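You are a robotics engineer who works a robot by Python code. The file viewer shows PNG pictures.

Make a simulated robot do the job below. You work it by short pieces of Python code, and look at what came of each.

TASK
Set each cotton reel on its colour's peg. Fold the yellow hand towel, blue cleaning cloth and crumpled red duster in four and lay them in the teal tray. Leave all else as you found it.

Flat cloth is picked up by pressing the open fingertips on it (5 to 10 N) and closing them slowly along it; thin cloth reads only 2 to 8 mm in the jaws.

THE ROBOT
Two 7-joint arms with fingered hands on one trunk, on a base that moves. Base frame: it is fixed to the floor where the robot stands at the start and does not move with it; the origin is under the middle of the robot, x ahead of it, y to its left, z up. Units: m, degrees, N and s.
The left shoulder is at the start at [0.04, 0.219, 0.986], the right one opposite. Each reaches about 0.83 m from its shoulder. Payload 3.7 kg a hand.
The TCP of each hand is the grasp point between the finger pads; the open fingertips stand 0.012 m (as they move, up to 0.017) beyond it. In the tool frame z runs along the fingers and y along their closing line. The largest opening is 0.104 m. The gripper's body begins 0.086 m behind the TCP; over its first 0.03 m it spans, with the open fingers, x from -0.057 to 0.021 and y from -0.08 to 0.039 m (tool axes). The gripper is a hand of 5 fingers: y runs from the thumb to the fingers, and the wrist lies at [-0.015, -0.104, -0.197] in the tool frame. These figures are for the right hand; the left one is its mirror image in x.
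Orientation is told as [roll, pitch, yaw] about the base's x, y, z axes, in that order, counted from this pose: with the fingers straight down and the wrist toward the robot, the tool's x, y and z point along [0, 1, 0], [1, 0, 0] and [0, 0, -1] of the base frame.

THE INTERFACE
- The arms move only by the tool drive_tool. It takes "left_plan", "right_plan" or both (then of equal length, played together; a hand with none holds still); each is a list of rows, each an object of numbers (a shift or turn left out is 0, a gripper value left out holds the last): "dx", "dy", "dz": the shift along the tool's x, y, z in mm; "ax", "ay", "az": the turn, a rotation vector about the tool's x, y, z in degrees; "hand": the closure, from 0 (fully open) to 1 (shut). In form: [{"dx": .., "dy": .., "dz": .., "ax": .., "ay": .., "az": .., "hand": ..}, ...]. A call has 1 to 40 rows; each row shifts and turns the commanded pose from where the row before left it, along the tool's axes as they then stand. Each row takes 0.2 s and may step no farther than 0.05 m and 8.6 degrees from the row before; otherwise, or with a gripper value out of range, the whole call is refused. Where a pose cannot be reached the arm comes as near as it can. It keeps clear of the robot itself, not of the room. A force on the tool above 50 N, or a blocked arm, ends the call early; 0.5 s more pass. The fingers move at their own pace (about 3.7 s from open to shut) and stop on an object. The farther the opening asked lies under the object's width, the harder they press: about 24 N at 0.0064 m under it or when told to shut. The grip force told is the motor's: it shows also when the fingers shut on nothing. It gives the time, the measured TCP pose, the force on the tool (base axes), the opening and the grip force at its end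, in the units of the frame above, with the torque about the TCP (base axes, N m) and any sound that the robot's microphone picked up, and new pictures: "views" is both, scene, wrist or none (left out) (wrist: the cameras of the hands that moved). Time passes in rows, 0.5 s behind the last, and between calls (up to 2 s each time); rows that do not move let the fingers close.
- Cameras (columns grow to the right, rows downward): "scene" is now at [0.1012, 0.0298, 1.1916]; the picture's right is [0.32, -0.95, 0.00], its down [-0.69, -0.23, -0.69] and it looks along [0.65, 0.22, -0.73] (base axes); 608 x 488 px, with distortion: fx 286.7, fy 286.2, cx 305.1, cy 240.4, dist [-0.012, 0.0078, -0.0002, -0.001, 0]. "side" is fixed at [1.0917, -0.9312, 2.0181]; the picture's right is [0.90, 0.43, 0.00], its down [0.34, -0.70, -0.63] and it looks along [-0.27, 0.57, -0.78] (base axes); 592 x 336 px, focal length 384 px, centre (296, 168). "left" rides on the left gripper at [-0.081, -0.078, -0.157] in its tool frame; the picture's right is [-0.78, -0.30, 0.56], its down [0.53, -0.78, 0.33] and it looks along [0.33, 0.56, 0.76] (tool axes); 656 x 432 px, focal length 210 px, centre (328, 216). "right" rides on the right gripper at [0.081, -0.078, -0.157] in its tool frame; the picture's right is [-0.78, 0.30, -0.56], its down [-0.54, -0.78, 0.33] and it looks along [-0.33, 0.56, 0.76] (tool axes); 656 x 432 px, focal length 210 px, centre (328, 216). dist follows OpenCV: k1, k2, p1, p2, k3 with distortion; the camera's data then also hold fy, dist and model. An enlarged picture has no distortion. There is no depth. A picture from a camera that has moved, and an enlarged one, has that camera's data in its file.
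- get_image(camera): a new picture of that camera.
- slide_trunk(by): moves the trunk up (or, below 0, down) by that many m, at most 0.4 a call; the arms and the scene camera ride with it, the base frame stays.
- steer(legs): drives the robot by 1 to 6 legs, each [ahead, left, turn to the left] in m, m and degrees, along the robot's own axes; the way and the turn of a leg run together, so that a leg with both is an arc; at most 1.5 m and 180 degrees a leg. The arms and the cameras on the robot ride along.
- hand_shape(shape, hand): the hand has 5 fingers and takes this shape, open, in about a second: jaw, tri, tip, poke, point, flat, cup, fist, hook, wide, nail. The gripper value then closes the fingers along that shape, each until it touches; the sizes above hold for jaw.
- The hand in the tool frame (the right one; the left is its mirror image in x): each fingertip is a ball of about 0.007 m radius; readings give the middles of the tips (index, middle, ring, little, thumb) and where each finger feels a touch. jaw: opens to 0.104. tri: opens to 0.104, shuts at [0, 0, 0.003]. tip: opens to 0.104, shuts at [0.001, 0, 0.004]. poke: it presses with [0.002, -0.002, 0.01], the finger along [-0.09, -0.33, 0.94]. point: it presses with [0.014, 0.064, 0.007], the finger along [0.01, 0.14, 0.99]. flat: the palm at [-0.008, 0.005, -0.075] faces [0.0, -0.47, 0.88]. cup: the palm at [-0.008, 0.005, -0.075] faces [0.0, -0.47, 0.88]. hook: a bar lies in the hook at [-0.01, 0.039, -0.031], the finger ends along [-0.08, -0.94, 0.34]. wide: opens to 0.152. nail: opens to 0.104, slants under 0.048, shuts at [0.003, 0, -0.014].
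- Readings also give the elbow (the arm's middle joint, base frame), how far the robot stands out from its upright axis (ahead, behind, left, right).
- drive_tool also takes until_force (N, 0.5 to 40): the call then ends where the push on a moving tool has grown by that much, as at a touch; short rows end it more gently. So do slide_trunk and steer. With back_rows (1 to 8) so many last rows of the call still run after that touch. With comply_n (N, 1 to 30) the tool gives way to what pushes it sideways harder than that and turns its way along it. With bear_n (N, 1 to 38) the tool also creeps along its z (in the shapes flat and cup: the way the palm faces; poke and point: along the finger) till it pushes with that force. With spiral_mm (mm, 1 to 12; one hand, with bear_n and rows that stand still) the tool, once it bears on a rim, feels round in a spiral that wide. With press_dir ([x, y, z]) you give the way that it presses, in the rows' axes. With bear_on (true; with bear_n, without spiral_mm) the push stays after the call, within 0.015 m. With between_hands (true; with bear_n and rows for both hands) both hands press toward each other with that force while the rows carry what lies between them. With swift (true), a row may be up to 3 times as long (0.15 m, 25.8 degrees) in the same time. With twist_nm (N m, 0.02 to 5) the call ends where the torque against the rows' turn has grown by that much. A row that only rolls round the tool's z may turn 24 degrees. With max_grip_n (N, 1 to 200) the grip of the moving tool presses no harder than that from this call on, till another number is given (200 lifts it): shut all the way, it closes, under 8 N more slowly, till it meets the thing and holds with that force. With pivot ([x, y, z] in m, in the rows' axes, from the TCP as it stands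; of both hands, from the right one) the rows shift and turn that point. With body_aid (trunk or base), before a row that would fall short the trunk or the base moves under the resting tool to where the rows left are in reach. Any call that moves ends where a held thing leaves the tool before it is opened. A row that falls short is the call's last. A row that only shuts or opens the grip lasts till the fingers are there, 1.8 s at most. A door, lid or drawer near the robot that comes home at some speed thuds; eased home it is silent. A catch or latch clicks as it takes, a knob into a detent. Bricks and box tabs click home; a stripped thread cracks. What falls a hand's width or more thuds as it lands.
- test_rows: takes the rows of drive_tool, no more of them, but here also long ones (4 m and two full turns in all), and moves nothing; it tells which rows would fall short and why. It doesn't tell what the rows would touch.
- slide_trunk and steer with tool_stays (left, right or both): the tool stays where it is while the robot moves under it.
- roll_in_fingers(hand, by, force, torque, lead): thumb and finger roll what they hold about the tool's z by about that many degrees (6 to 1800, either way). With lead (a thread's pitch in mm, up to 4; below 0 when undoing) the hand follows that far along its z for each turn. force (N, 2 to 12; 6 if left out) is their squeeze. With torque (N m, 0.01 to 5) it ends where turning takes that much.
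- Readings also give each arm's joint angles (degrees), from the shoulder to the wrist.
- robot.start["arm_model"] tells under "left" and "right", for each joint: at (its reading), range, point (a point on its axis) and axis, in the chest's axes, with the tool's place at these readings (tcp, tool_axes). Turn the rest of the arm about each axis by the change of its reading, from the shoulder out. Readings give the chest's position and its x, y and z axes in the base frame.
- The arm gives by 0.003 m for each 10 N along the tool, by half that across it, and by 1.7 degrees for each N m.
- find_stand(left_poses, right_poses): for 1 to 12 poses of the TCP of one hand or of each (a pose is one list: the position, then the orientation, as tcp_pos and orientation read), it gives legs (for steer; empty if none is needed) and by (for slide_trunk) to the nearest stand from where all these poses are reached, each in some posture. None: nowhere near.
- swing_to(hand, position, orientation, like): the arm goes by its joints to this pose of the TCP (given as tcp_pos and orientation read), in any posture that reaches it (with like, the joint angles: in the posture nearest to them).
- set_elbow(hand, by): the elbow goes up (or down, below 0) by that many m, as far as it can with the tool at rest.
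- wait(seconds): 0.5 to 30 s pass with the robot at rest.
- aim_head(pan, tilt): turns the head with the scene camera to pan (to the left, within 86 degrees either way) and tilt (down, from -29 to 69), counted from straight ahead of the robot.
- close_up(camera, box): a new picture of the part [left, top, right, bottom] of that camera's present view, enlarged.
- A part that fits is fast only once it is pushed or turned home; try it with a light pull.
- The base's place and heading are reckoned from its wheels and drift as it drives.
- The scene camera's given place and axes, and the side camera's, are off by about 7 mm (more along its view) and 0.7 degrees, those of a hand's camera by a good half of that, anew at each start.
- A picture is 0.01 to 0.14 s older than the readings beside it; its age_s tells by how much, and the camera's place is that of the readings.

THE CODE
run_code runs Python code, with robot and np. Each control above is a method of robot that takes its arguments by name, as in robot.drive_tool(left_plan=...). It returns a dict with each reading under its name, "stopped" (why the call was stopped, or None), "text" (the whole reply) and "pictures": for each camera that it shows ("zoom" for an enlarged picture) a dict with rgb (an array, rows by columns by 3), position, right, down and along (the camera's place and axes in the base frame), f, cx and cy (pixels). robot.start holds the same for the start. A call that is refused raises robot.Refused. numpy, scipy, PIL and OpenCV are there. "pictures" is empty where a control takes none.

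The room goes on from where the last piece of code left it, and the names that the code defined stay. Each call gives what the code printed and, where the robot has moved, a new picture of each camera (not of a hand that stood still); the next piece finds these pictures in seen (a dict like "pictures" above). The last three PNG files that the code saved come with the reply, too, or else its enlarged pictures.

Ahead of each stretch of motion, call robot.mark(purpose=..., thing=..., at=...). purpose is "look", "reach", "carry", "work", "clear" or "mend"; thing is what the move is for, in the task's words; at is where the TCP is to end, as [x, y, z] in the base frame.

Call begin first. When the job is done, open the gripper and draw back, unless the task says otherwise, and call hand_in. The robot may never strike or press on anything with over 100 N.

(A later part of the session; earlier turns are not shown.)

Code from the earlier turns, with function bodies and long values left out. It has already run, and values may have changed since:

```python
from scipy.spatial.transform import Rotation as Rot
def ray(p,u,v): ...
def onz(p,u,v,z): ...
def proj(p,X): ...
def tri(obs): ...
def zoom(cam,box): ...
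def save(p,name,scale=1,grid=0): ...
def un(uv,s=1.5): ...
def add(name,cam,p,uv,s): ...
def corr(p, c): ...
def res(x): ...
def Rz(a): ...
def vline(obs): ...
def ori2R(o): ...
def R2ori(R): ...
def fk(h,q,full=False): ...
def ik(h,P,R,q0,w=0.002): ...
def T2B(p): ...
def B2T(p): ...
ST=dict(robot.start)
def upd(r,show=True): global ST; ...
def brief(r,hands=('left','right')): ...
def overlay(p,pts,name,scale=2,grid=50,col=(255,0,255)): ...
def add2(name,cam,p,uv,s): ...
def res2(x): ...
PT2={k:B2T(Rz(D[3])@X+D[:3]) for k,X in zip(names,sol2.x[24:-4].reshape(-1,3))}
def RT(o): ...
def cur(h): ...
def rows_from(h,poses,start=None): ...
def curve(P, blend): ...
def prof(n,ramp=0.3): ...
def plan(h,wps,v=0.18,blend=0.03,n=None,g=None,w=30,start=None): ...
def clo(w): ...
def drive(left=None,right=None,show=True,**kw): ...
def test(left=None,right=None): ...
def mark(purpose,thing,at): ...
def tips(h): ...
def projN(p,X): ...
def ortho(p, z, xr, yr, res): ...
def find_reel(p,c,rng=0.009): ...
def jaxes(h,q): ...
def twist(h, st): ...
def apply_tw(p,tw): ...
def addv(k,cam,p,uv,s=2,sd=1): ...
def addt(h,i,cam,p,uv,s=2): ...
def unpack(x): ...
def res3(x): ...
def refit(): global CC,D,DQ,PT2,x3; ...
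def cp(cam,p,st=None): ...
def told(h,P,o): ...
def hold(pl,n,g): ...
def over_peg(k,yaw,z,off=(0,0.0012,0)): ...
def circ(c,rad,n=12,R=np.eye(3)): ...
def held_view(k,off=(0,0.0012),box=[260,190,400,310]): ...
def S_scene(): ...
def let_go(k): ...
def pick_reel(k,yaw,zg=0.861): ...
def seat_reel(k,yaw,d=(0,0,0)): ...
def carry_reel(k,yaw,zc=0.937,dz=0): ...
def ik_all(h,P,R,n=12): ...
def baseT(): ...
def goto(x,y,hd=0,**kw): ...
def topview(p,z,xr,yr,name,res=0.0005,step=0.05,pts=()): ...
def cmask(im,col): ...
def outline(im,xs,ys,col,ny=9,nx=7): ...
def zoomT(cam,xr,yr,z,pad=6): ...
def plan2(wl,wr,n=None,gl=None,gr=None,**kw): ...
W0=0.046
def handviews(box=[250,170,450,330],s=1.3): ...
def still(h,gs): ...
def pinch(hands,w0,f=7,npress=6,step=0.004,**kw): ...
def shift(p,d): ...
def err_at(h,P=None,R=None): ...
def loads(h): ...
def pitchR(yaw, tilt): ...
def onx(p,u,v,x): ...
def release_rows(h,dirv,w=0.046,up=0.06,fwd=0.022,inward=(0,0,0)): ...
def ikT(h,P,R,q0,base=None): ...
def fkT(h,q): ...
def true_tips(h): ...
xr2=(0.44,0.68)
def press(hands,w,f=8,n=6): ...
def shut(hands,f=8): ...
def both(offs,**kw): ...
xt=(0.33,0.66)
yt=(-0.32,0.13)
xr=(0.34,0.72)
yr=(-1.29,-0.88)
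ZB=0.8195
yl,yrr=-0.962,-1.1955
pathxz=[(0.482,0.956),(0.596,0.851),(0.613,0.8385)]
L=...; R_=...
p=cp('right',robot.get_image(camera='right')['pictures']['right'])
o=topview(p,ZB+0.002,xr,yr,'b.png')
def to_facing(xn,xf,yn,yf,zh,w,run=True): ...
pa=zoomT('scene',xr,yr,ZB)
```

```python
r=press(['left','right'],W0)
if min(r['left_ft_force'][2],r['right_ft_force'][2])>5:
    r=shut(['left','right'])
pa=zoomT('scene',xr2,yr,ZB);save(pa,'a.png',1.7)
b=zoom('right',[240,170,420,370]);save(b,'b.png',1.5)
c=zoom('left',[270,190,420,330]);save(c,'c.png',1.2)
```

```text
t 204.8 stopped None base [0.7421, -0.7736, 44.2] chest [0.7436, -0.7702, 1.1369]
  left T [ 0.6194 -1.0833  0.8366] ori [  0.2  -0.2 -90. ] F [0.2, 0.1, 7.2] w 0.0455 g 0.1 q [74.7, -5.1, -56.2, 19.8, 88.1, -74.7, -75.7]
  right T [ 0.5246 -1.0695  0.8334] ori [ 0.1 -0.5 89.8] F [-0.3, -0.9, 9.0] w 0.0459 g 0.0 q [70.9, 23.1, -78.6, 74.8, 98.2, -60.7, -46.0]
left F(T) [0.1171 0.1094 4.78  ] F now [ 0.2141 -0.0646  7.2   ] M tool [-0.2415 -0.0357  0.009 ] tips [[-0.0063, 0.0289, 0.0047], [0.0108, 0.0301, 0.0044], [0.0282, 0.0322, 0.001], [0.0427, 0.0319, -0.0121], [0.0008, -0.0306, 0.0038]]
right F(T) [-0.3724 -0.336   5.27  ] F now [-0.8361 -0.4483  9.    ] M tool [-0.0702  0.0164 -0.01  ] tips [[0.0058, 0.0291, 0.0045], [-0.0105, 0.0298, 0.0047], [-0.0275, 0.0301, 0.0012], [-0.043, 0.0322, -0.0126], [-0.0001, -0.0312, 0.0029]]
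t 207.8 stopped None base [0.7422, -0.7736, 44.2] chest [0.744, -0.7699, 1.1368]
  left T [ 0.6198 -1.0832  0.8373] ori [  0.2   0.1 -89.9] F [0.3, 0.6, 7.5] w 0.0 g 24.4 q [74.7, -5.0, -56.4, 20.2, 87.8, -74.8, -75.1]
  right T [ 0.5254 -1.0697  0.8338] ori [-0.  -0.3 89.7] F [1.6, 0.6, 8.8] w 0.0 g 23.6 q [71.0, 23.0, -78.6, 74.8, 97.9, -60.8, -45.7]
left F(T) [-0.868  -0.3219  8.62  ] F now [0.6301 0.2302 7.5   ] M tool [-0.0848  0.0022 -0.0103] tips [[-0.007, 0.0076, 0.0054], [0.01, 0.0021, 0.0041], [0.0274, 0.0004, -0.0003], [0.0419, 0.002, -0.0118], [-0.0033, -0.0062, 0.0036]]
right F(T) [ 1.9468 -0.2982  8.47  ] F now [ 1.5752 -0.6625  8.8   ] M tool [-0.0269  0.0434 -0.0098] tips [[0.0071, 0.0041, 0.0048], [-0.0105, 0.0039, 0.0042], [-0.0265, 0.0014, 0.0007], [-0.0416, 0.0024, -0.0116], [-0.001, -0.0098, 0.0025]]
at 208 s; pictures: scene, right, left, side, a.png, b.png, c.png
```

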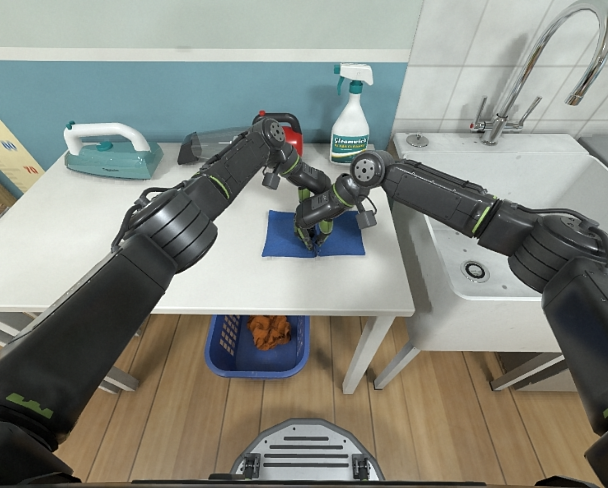

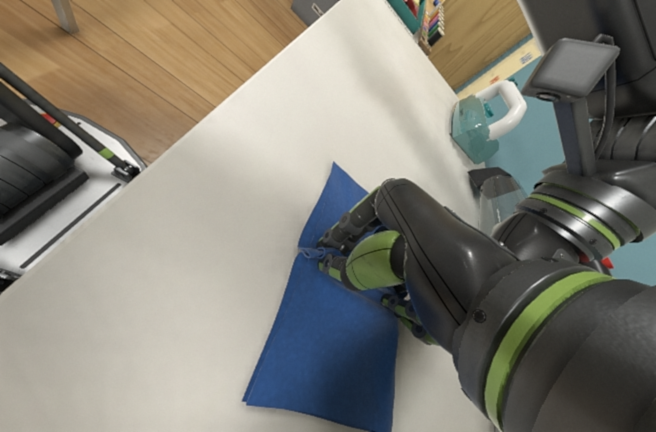

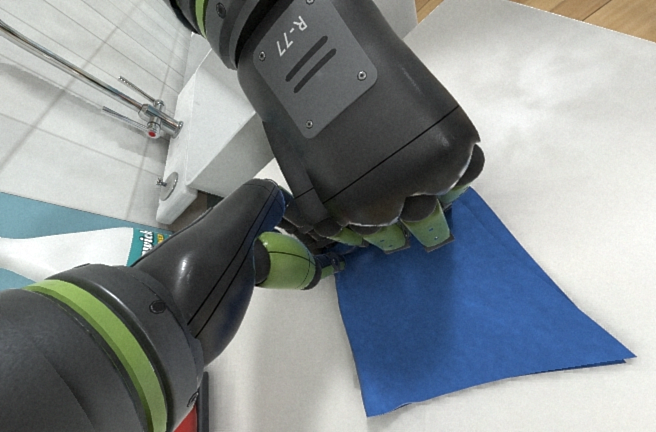

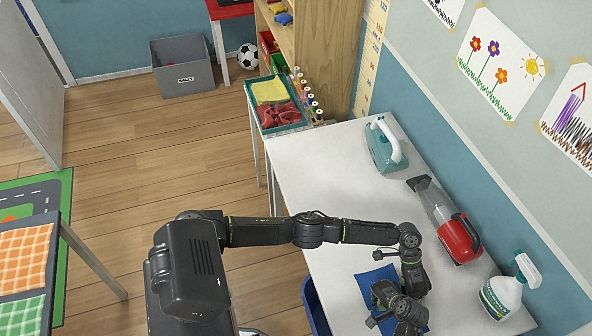

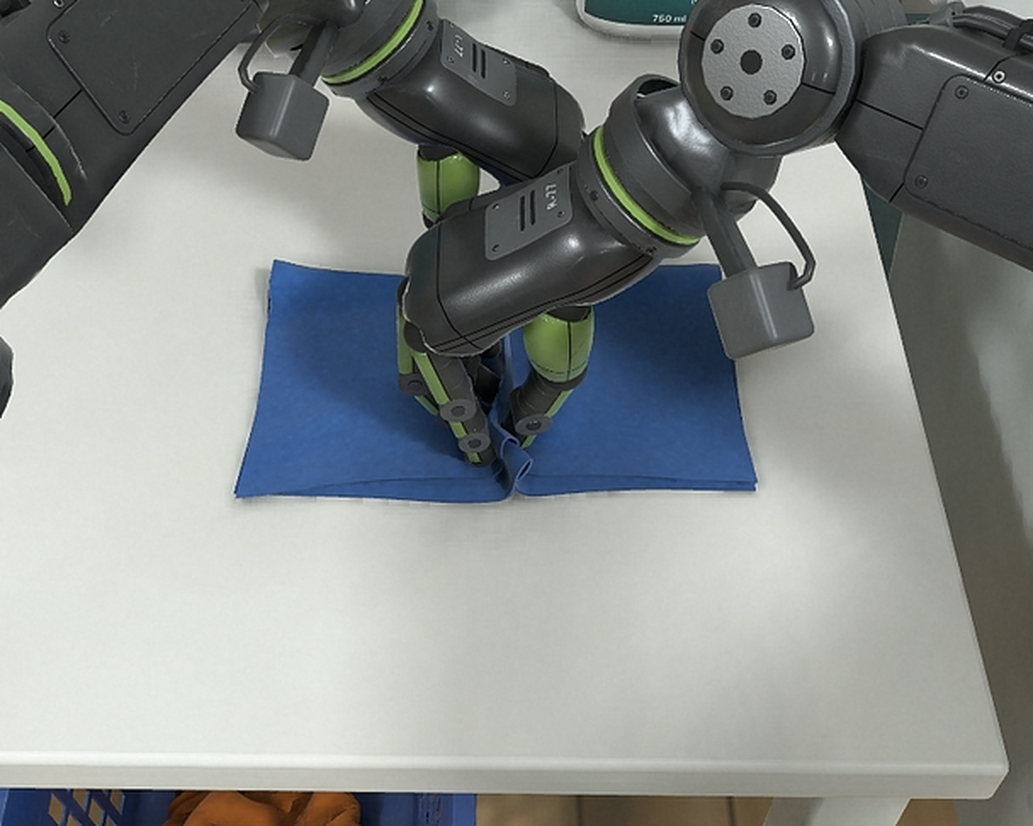

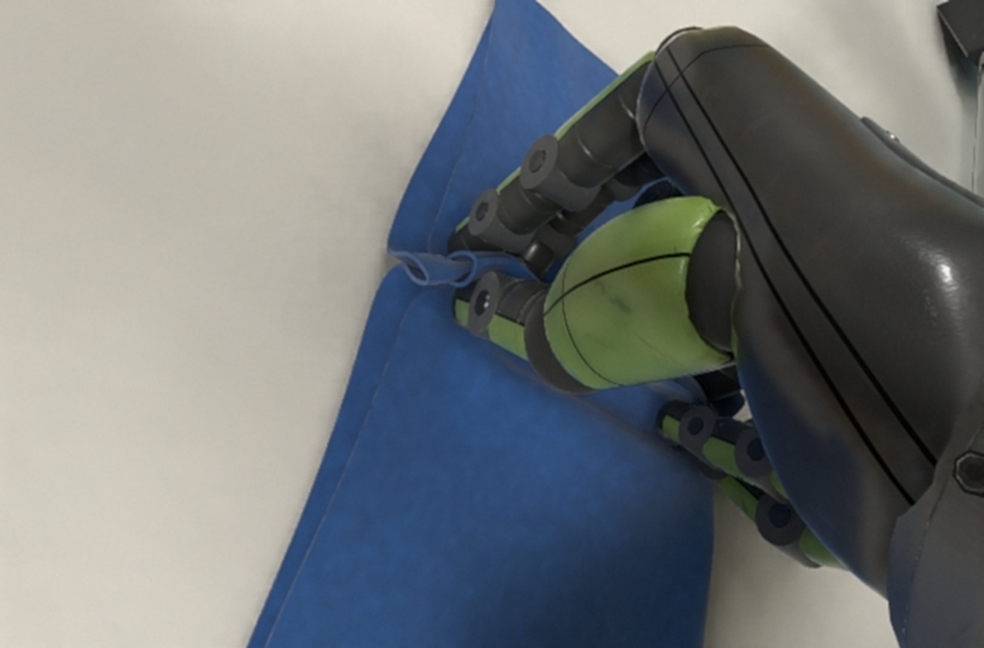

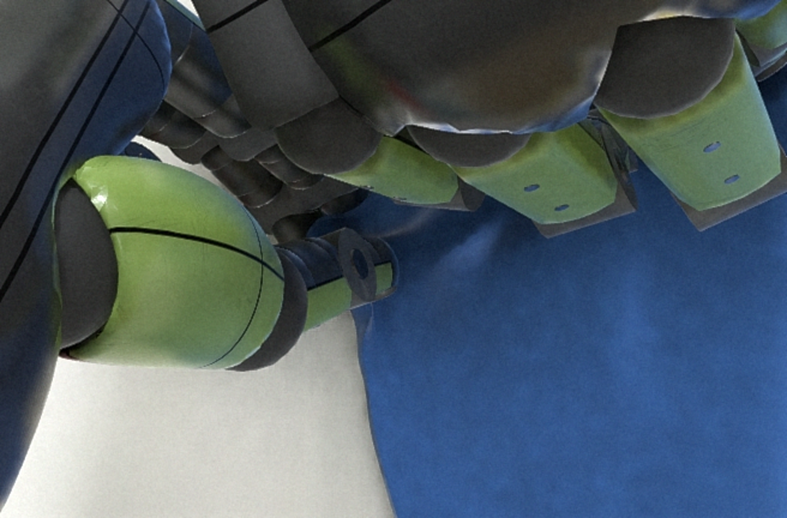

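```python
pL,_=cur('left');pR,_=cur('right');print(pL,pR,ST['clock'])
mark('work','blue cleaning cloth',[pR[0]-0.096,pR[1],1.03])
L,R_=both([np.array([0,0,0.11]),np.array([-0.096,0,0.197])],oL=-90,oR=90,v=0.1,gl=1.0,gr=1.0,blend=0.065)
test(L,R_)
r=drive(L,R_)
a=zoom('scene',[230,160,410,320]);save(a,'a.png',1.5)
b=zoom('right',[220,200,420,360]);save(b,'b.png',1.3)
```

```text
[ 0.6198 -1.0832  0.8373] [ 0.5254 -1.0697  0.8338] 207.8
every row is in reach
left fingertips at the last pose, as now bent (base frame): [[1.124, -0.437, 1.025], [1.132, -0.423, 1.026], [1.145, -0.408, 1.03], [1.156, -0.4, 1.042], [1.117, -0.424, 1.026]]
right fingertips at the last pose, as now bent (base frame): [[1.038, -0.485, 1.021], [1.052, -0.474, 1.022], [1.065, -0.464, 1.025], [1.075, -0.453, 1.038], [1.054, -0.49, 1.023]]
t 211.9 stopped None base [0.7421, -0.7736, 44.2] chest [0.7443, -0.7688, 1.1358]
  left T [ 0.5234 -1.0827  1.0303] ori [ -0.3   0.3 -90.1] F [-1.8, -1.7, -0.3] w 0.0 g 23.7 q [83.4, 15.0, -59.6, 72.9, 96.2, -85.1, -34.2]
  right T [ 0.429  -1.0693  1.0266] ori [ 0.2  0.5 90. ] F [1.6, 1.9, -0.1] w 0.0 g 23.8 q [88.6, 30.9, -71.3, 102.0, 103.7, -73.0, -17.8]
at 212 s; pictures: scene, right, left, side, a.png, b.png
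```

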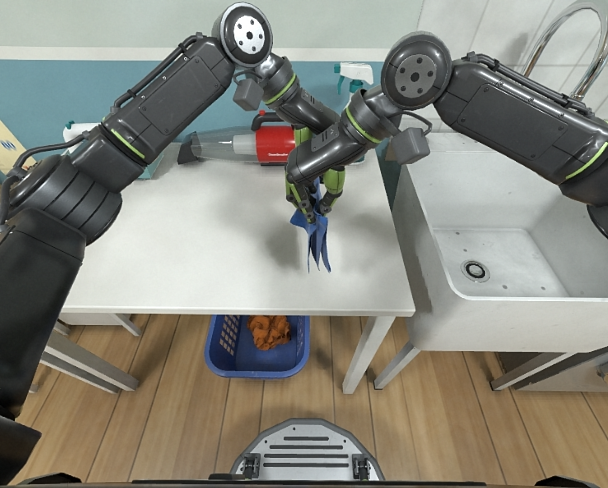

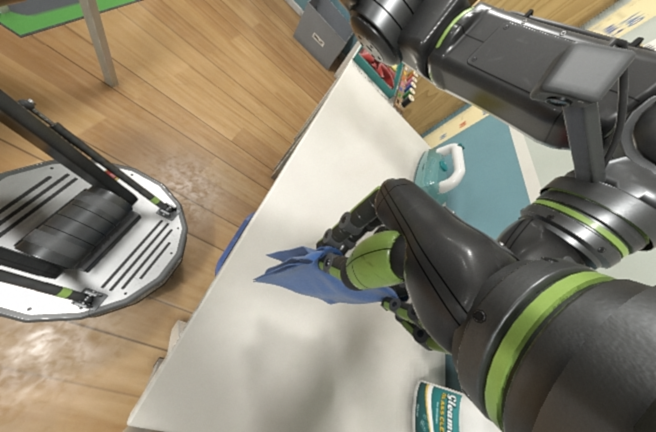

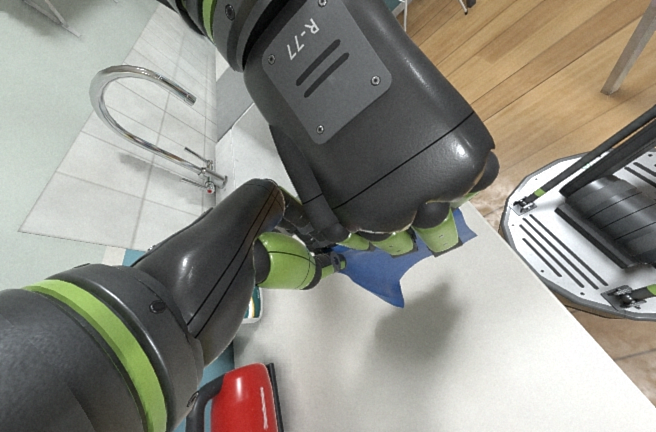

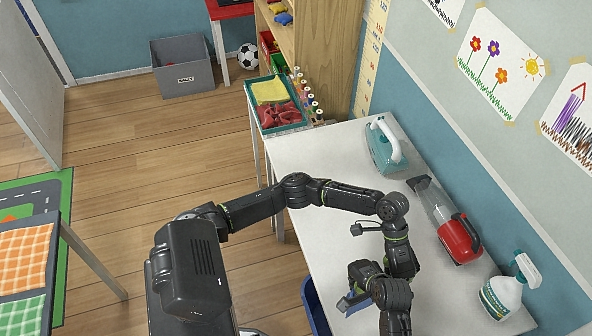

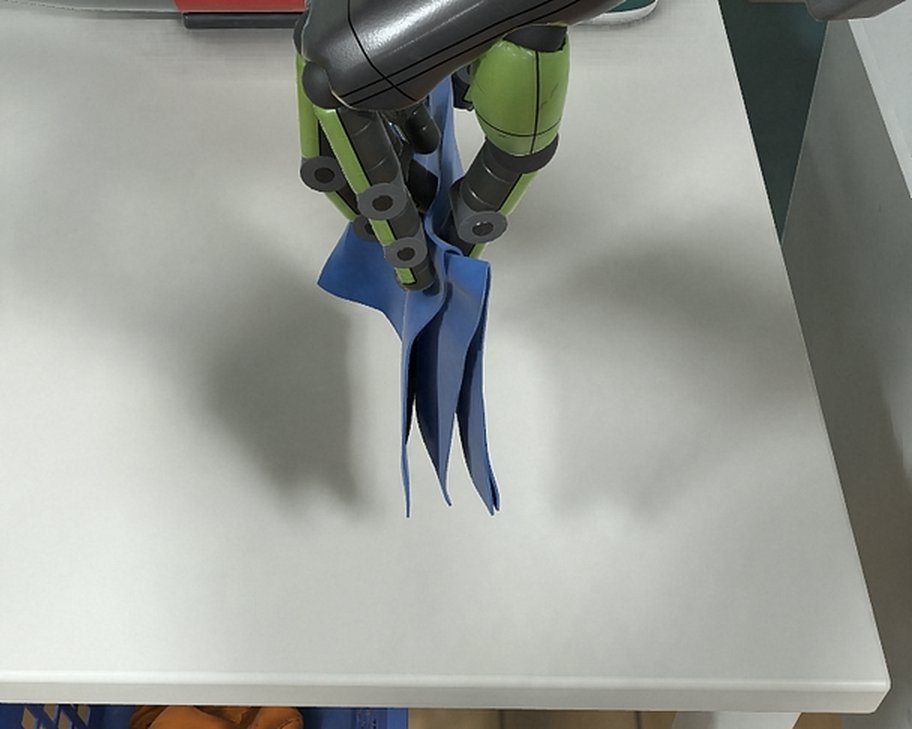

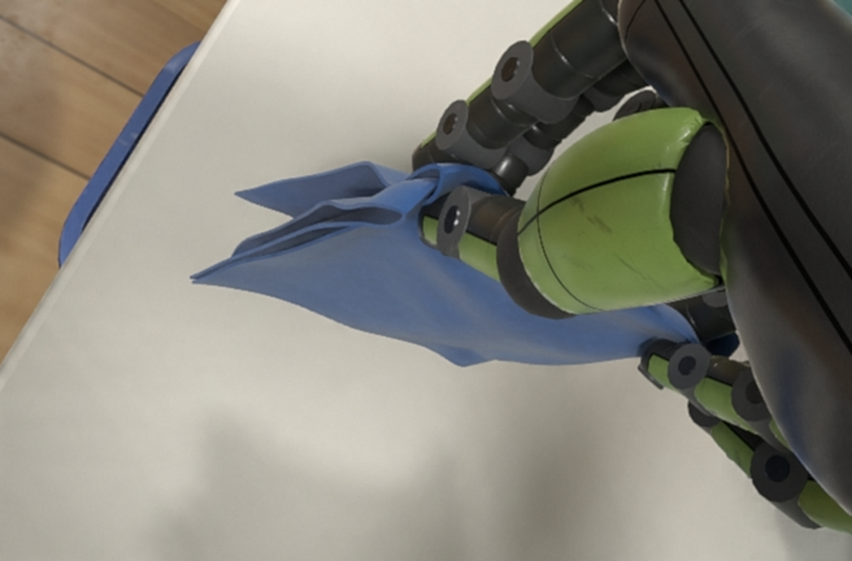

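```python
mark('carry','blue cleaning cloth',[0.42,-0.06,0.865])
r=goto(0.0,-0.08)
pa=zoomT('scene',xt,yt,0.848);topview(pa,0.848,xt,yt,'a.png',pts=[PT2[k] for k in ('trayNR','trayFR','trayFL','trayNL')])
p=cp('left',robot.get_image(camera='left')['pictures']['left']);topview(p,0.835,xt,yt,'b.png',pts=[PT2[k] for k in ('trayNR','trayFR','trayFL','trayNL')]);
```

```text
t 218.1 stopped None base [0.0773, -0.0669, 43.6] chest [0.0786, -0.0639, 1.1357]
  left T [ 0.5238 -0.1194  1.0292] ori [ -0.3   0.3 -90.8] F [-1.7, -1.6, -0.2] w 0.0 g 23.9 q [83.4, 15.0, -59.7, 72.8, 96.1, -85.0, -34.3]
  right T [ 0.4296 -0.105   1.0265] ori [ 0.3  0.4 89.3] F [1.8, 1.7, -0.1] w 0.0 g 24.5 q [88.6, 30.9, -71.3, 101.9, 103.8, -73.0, -17.9]
(np.float64(0.010257358089335205), np.float64(-0.10171374835796362), np.float64(0.23339760451869296))
at 219 s; pictures: scene, right, left, side, a.png, b.png
```

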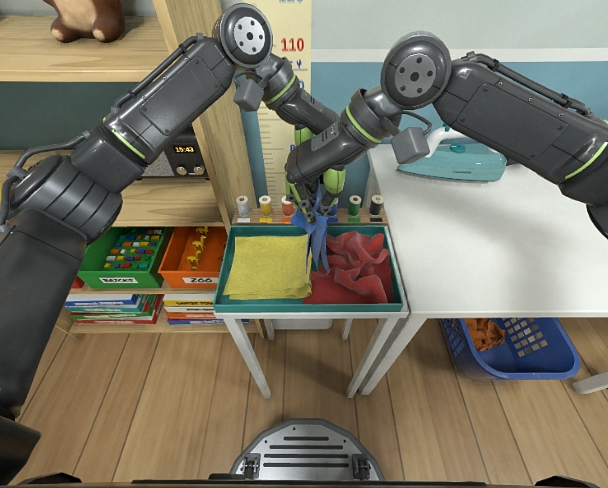

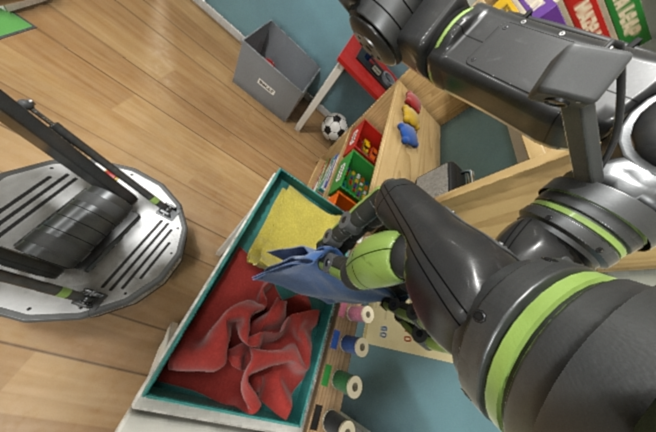

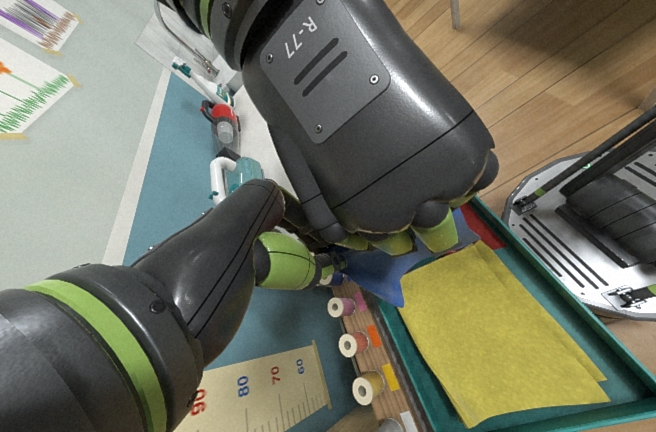

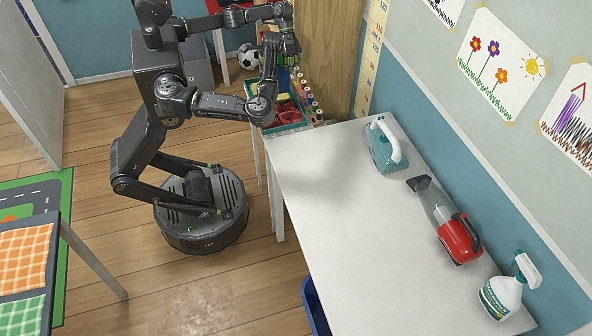

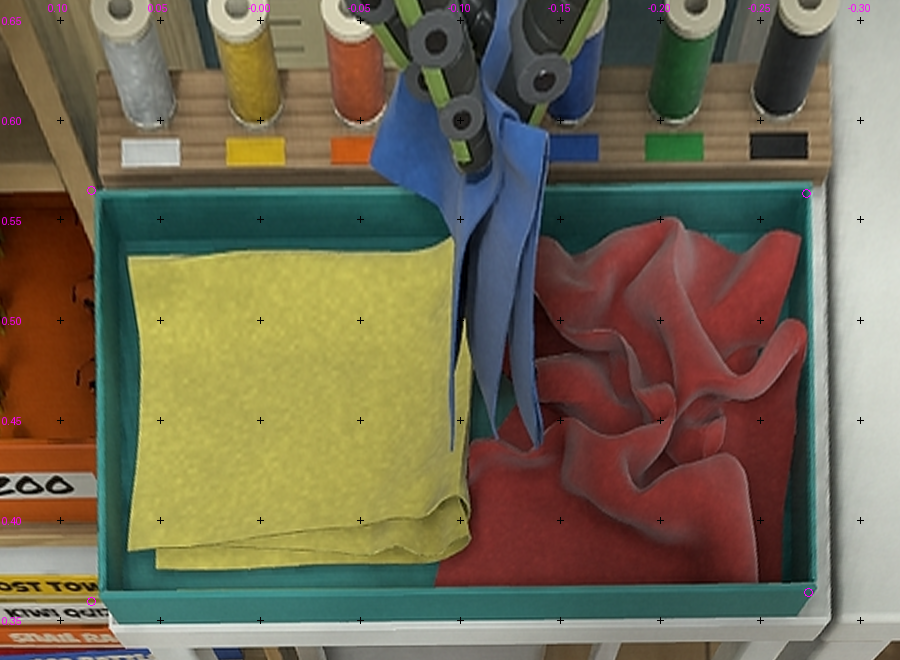

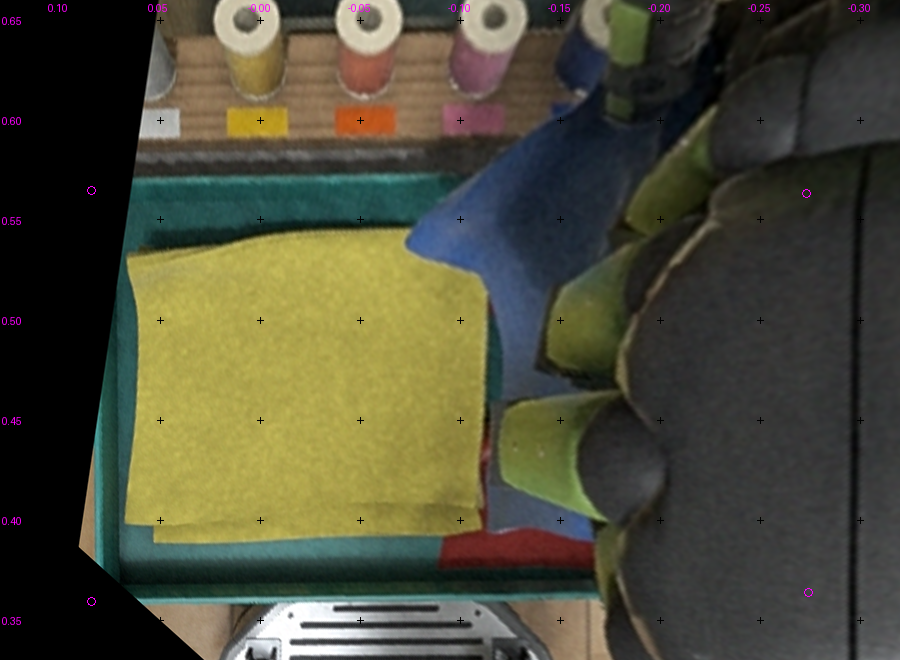

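```python
y_now=-0.112;z_now=1.0253
way=[(0.09,1.015),(0.125,0.988),(0.055,0.966),(-0.048,0.878),(-0.064,0.864)]
L,R_=both([np.array([-0.002,y-y_now,z-z_now]) for y,z in way],oL=-90,oR=90,eL=(-0.0007,0,0),eR=(0.0007,0,0),v=0.11,gl=1.0,gr=1.0,blend=0.03)
print(len(L));t=robot.test_rows(left_plan=rows_from('left',L),right_plan=rows_from('right',R_))['text'];print(t.split('\n')[0])
if t.startswith('every row'):
    mark('carry','blue cleaning cloth',R_[-1][0])
    r=drive(L,R_)
    pa=zoomT('scene',xt,yt,0.83);save(pa,'a.png',1.7)
    b=zoom('left',[300,150,656,432]);save(b,'b.png',1.5)
```

```text
28
every row is in reach
t 225.0 stopped None base [0.0772, -0.0668, 43.6] chest [0.0776, -0.0627, 1.1354]
  left T [ 0.5211 -0.0707  0.8677] ori [  0.1  -0.1 -90.1] F [-0.8, -0.4, 0.2] w 0.0 g 24.3 q [64.7, 23.8, -61.8, 79.2, 88.9, -74.0, -44.3]
  right T [ 0.4277 -0.0561  0.8648] ori [-0.1  0.1 89.8] F [0.5, 0.6, -0.3] w 0.0 g 24.1 q [79.8, 25.6, -90.4, 99.4, 91.8, -51.4, -20.0]
at 225 s; pictures: scene, right, left, side, a.png, b.png
```

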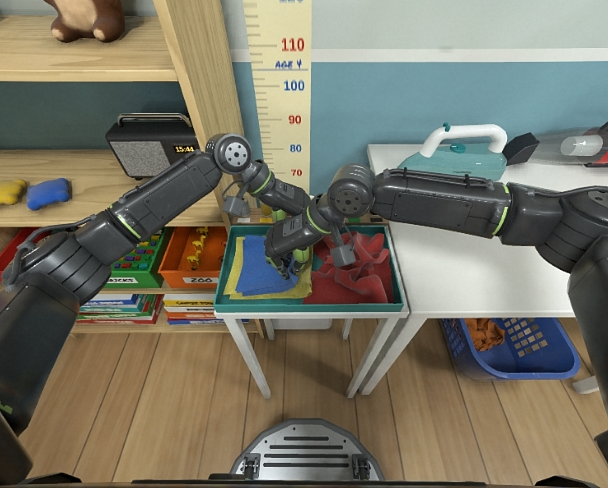

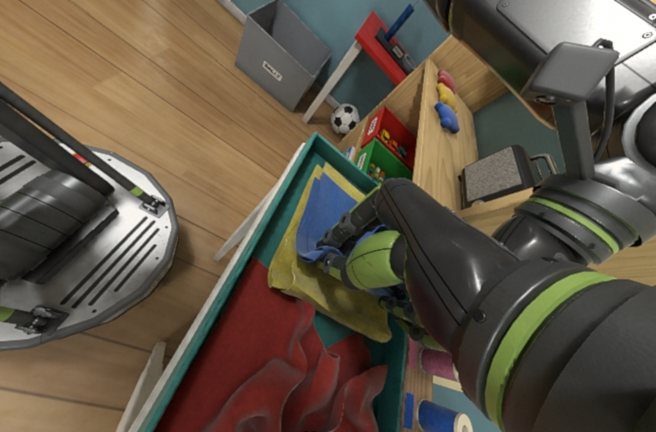

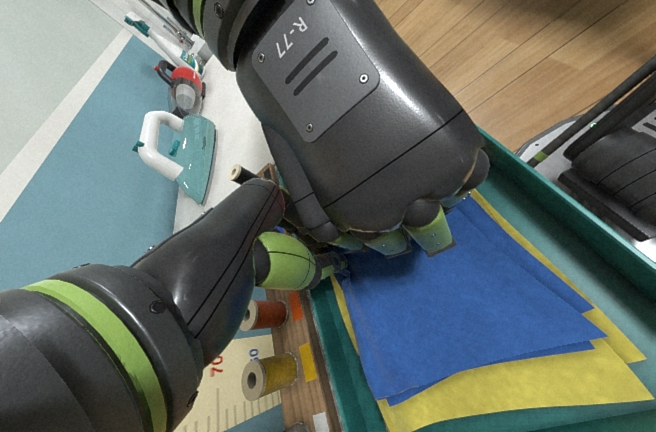

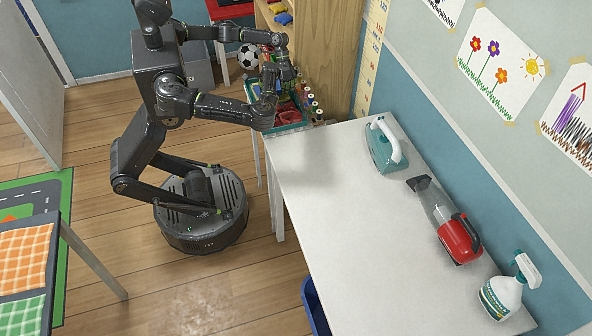

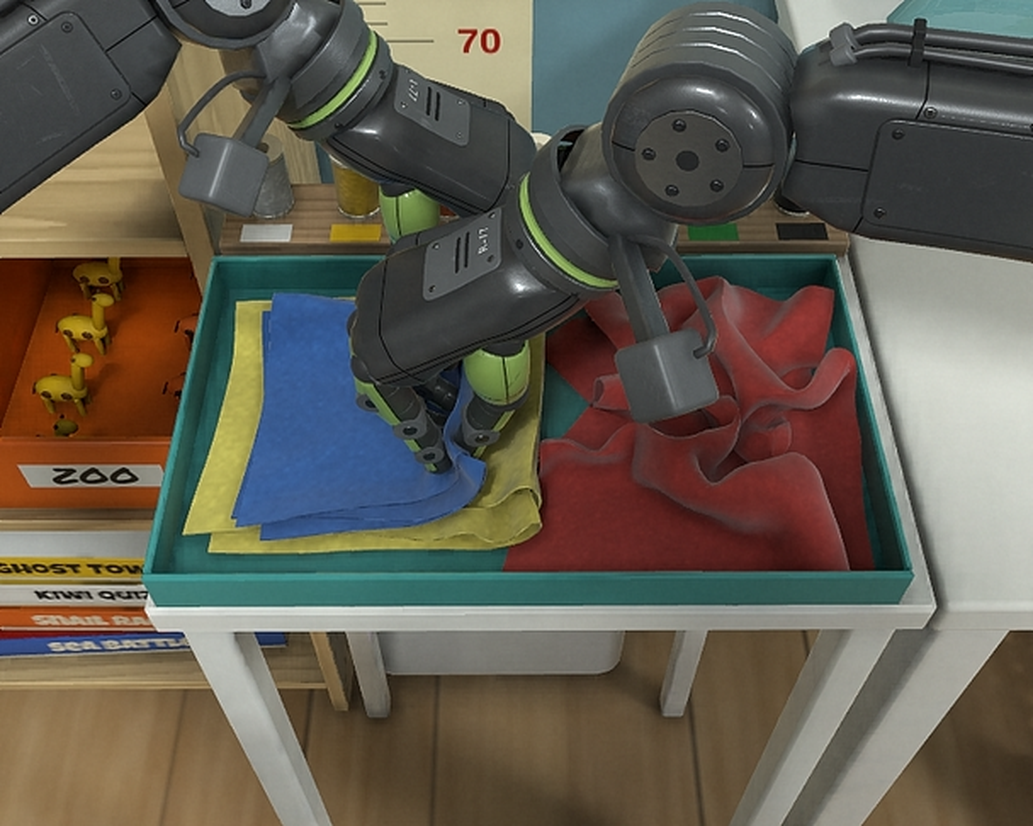

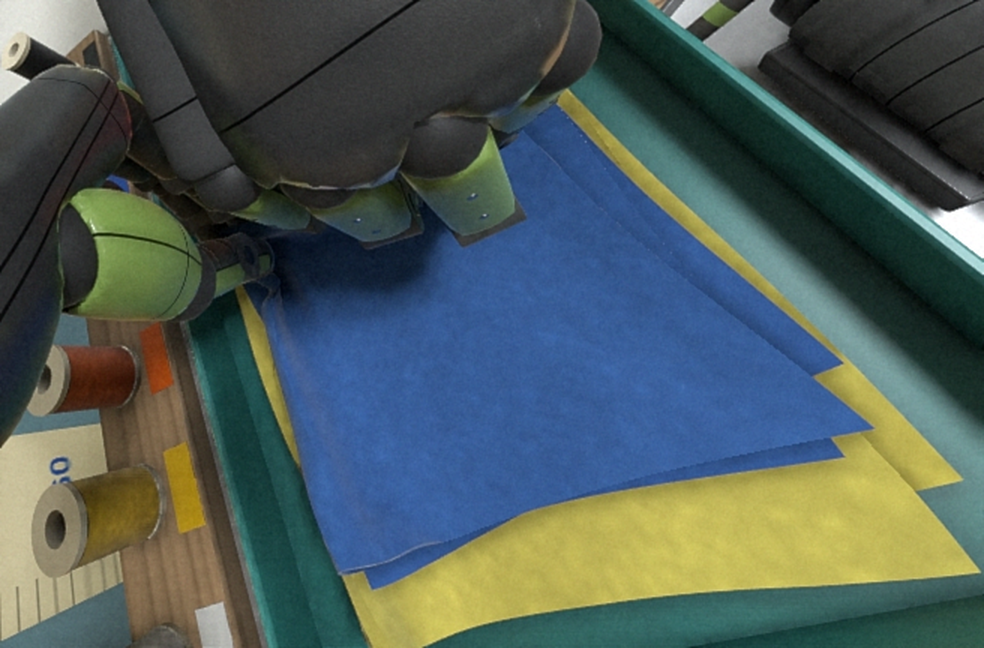

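```python
mark('clear','blue cleaning cloth',cur('right')[0]+[0,-0.02,0.085])
r=drive(release_rows('left',[0,-1,0],w=0.04,up=0.085,fwd=0.018),release_rows('right',[0,-1,0],w=0.04,up=0.085,fwd=0.018))
pa=zoomT('scene',xt,yt,0.83);save(pa,'a.png',1.7)
d1=zoom('right',[130,225,400,432]);save(d1,'b.png',2)
d2=zoom('side',[252,92,312,138]);save(d2,'c.png',2)
```

```text
t 227.8 stopped None base [0.0772, -0.0668, 43.6] chest [0.0774, -0.0628, 1.1366]
  left T [ 0.521  -0.0884  0.9524] ori [  0.2  -0.1 -90.2] F [-0.2, 0.0, 0.0] w 0.0409 g 0.1 q [73.5, 21.3, -60.2, 79.7, 92.2, -79.9, -37.6]
  right T [ 0.4283 -0.0744  0.9496] ori [-0.1  0.1 89.8] F [0.1, -0.1, -0.2] w 0.0406 g 0.2 q [88.2, 28.9, -85.5, 102.6, 100.3, -58.5, -19.0]
at 228 s; pictures: scene, right, left, side, a.png, b.png, c.png
```

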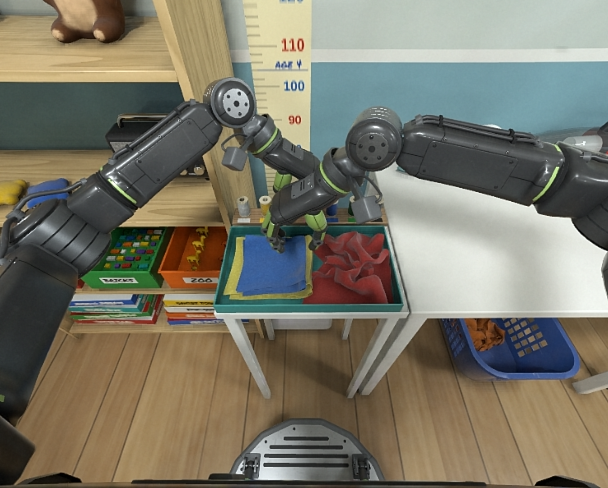

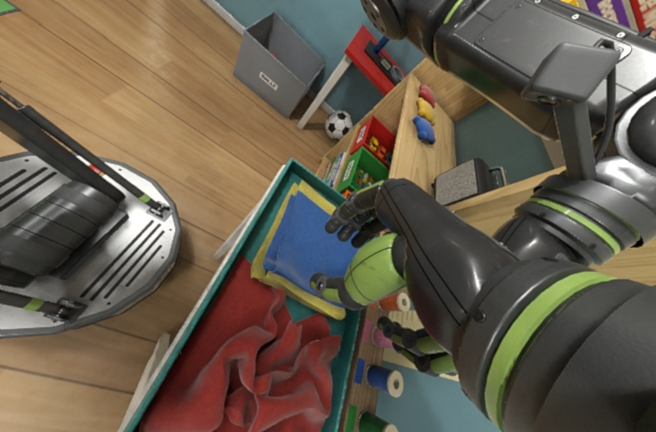

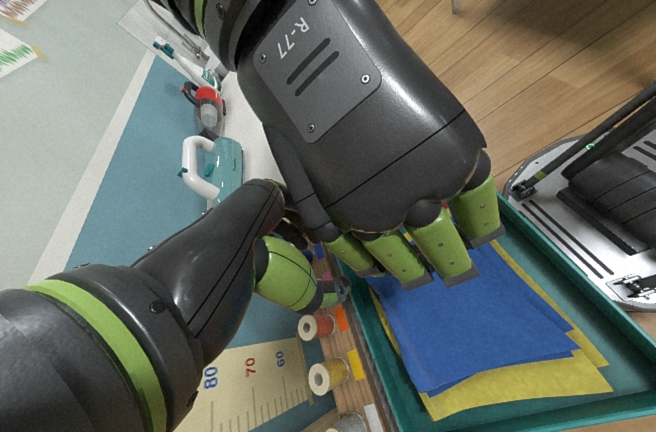

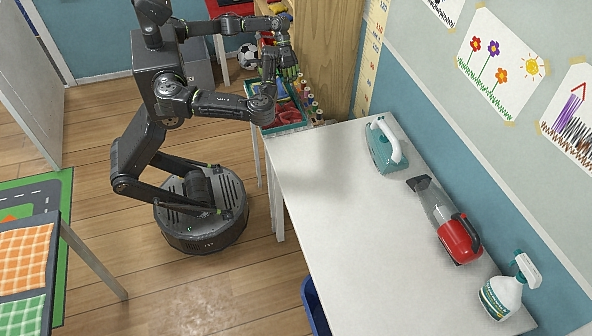

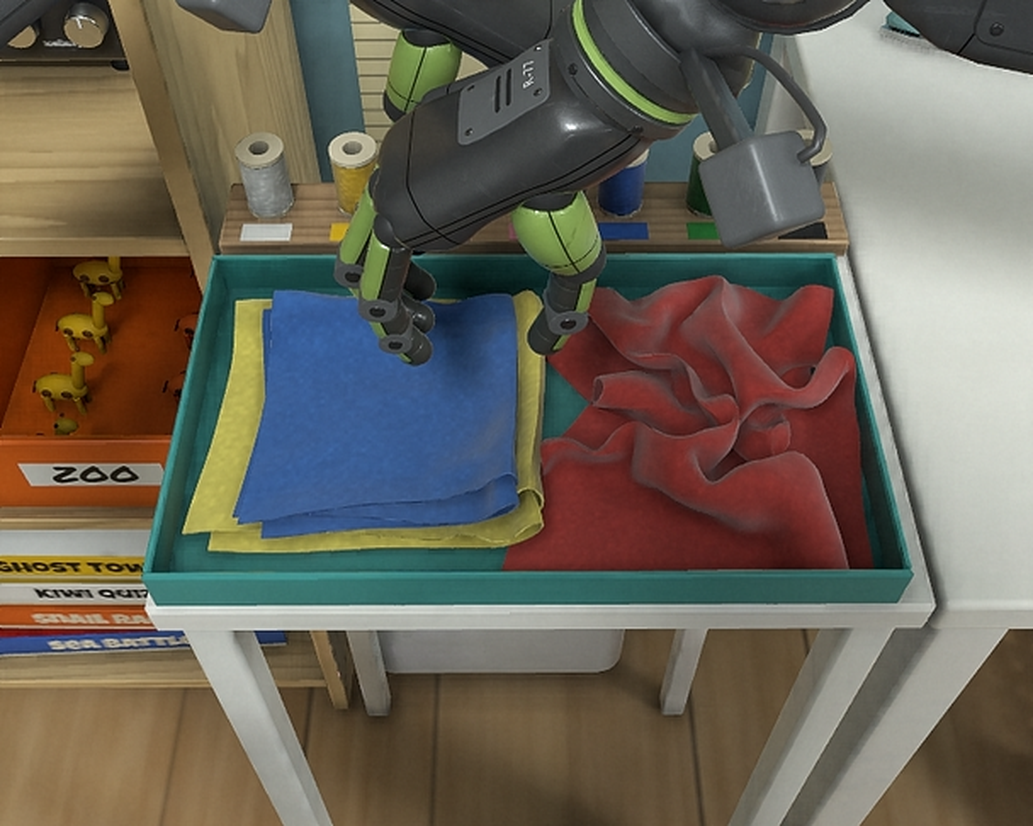

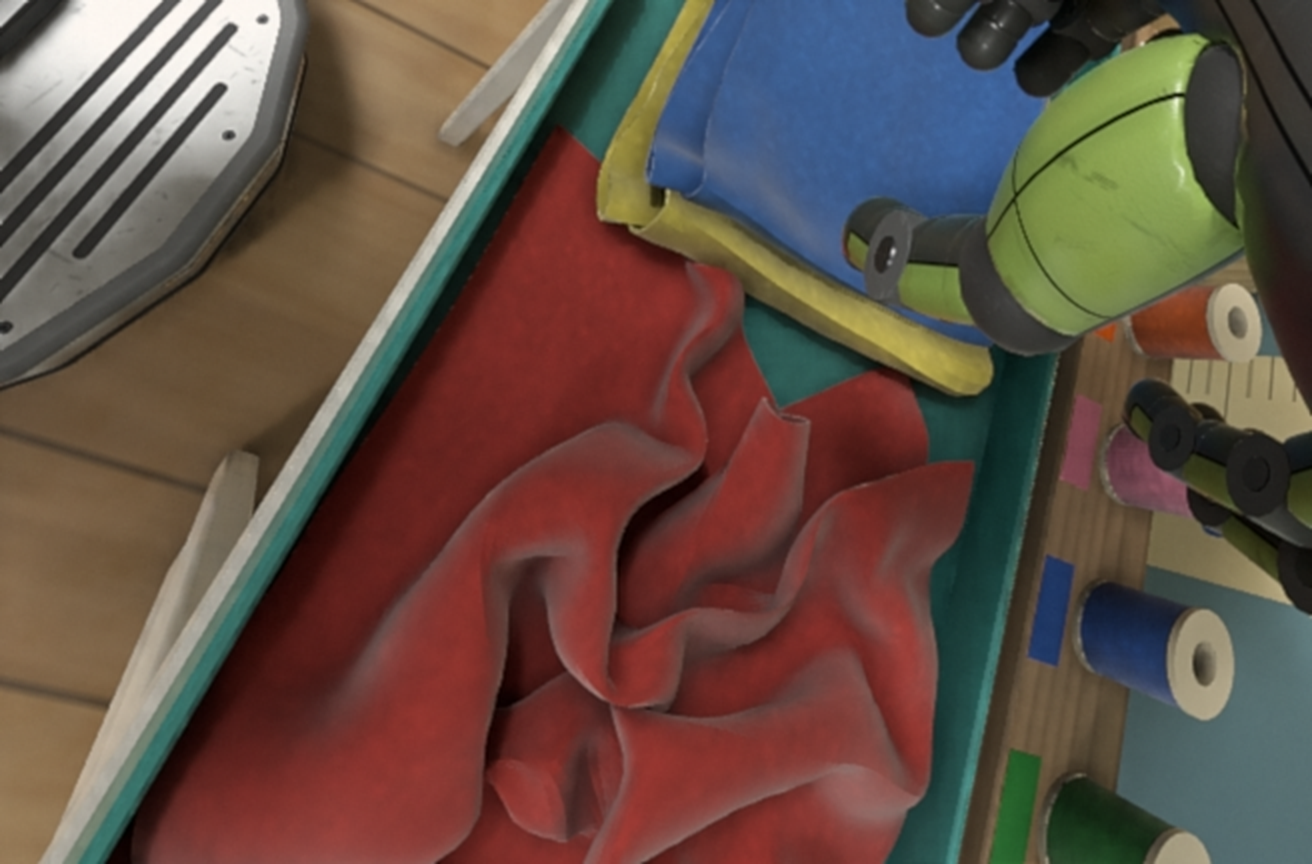

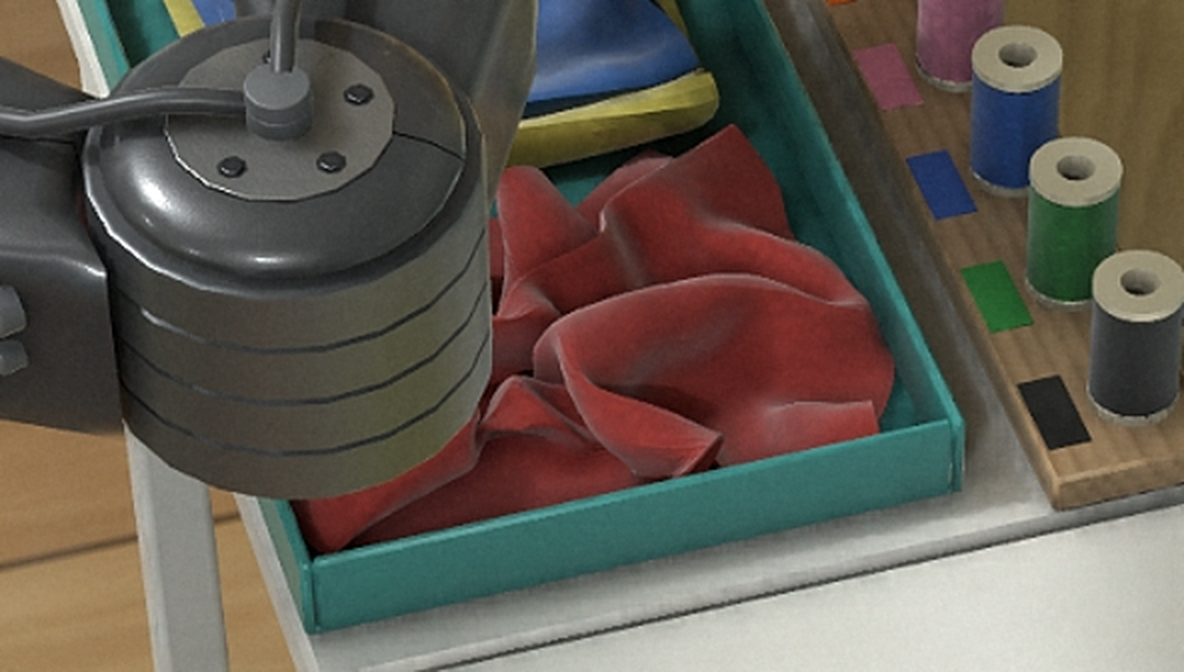

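```python
def enh(im,g=0.6):
    x=im.astype(np.float32)/255;return (np.clip(x**g*1.1,0,1)*255).astype(np.uint8)
d3=zoom('scene',[302,226,402,310]);save(enh(d3['rgb'],0.75),'a.png',2,50)
d4=zoom('right',[240,295,360,385]);save(enh(d4['rgb'],0.75),'b.png',2,50)
d5=zoom('scene',[345,228,398,272]);save(enh(d5['rgb'],0.75),'c.png',1.8,50)
```

```text
at 228 s; pictures: a.png, b.png, c.png
```

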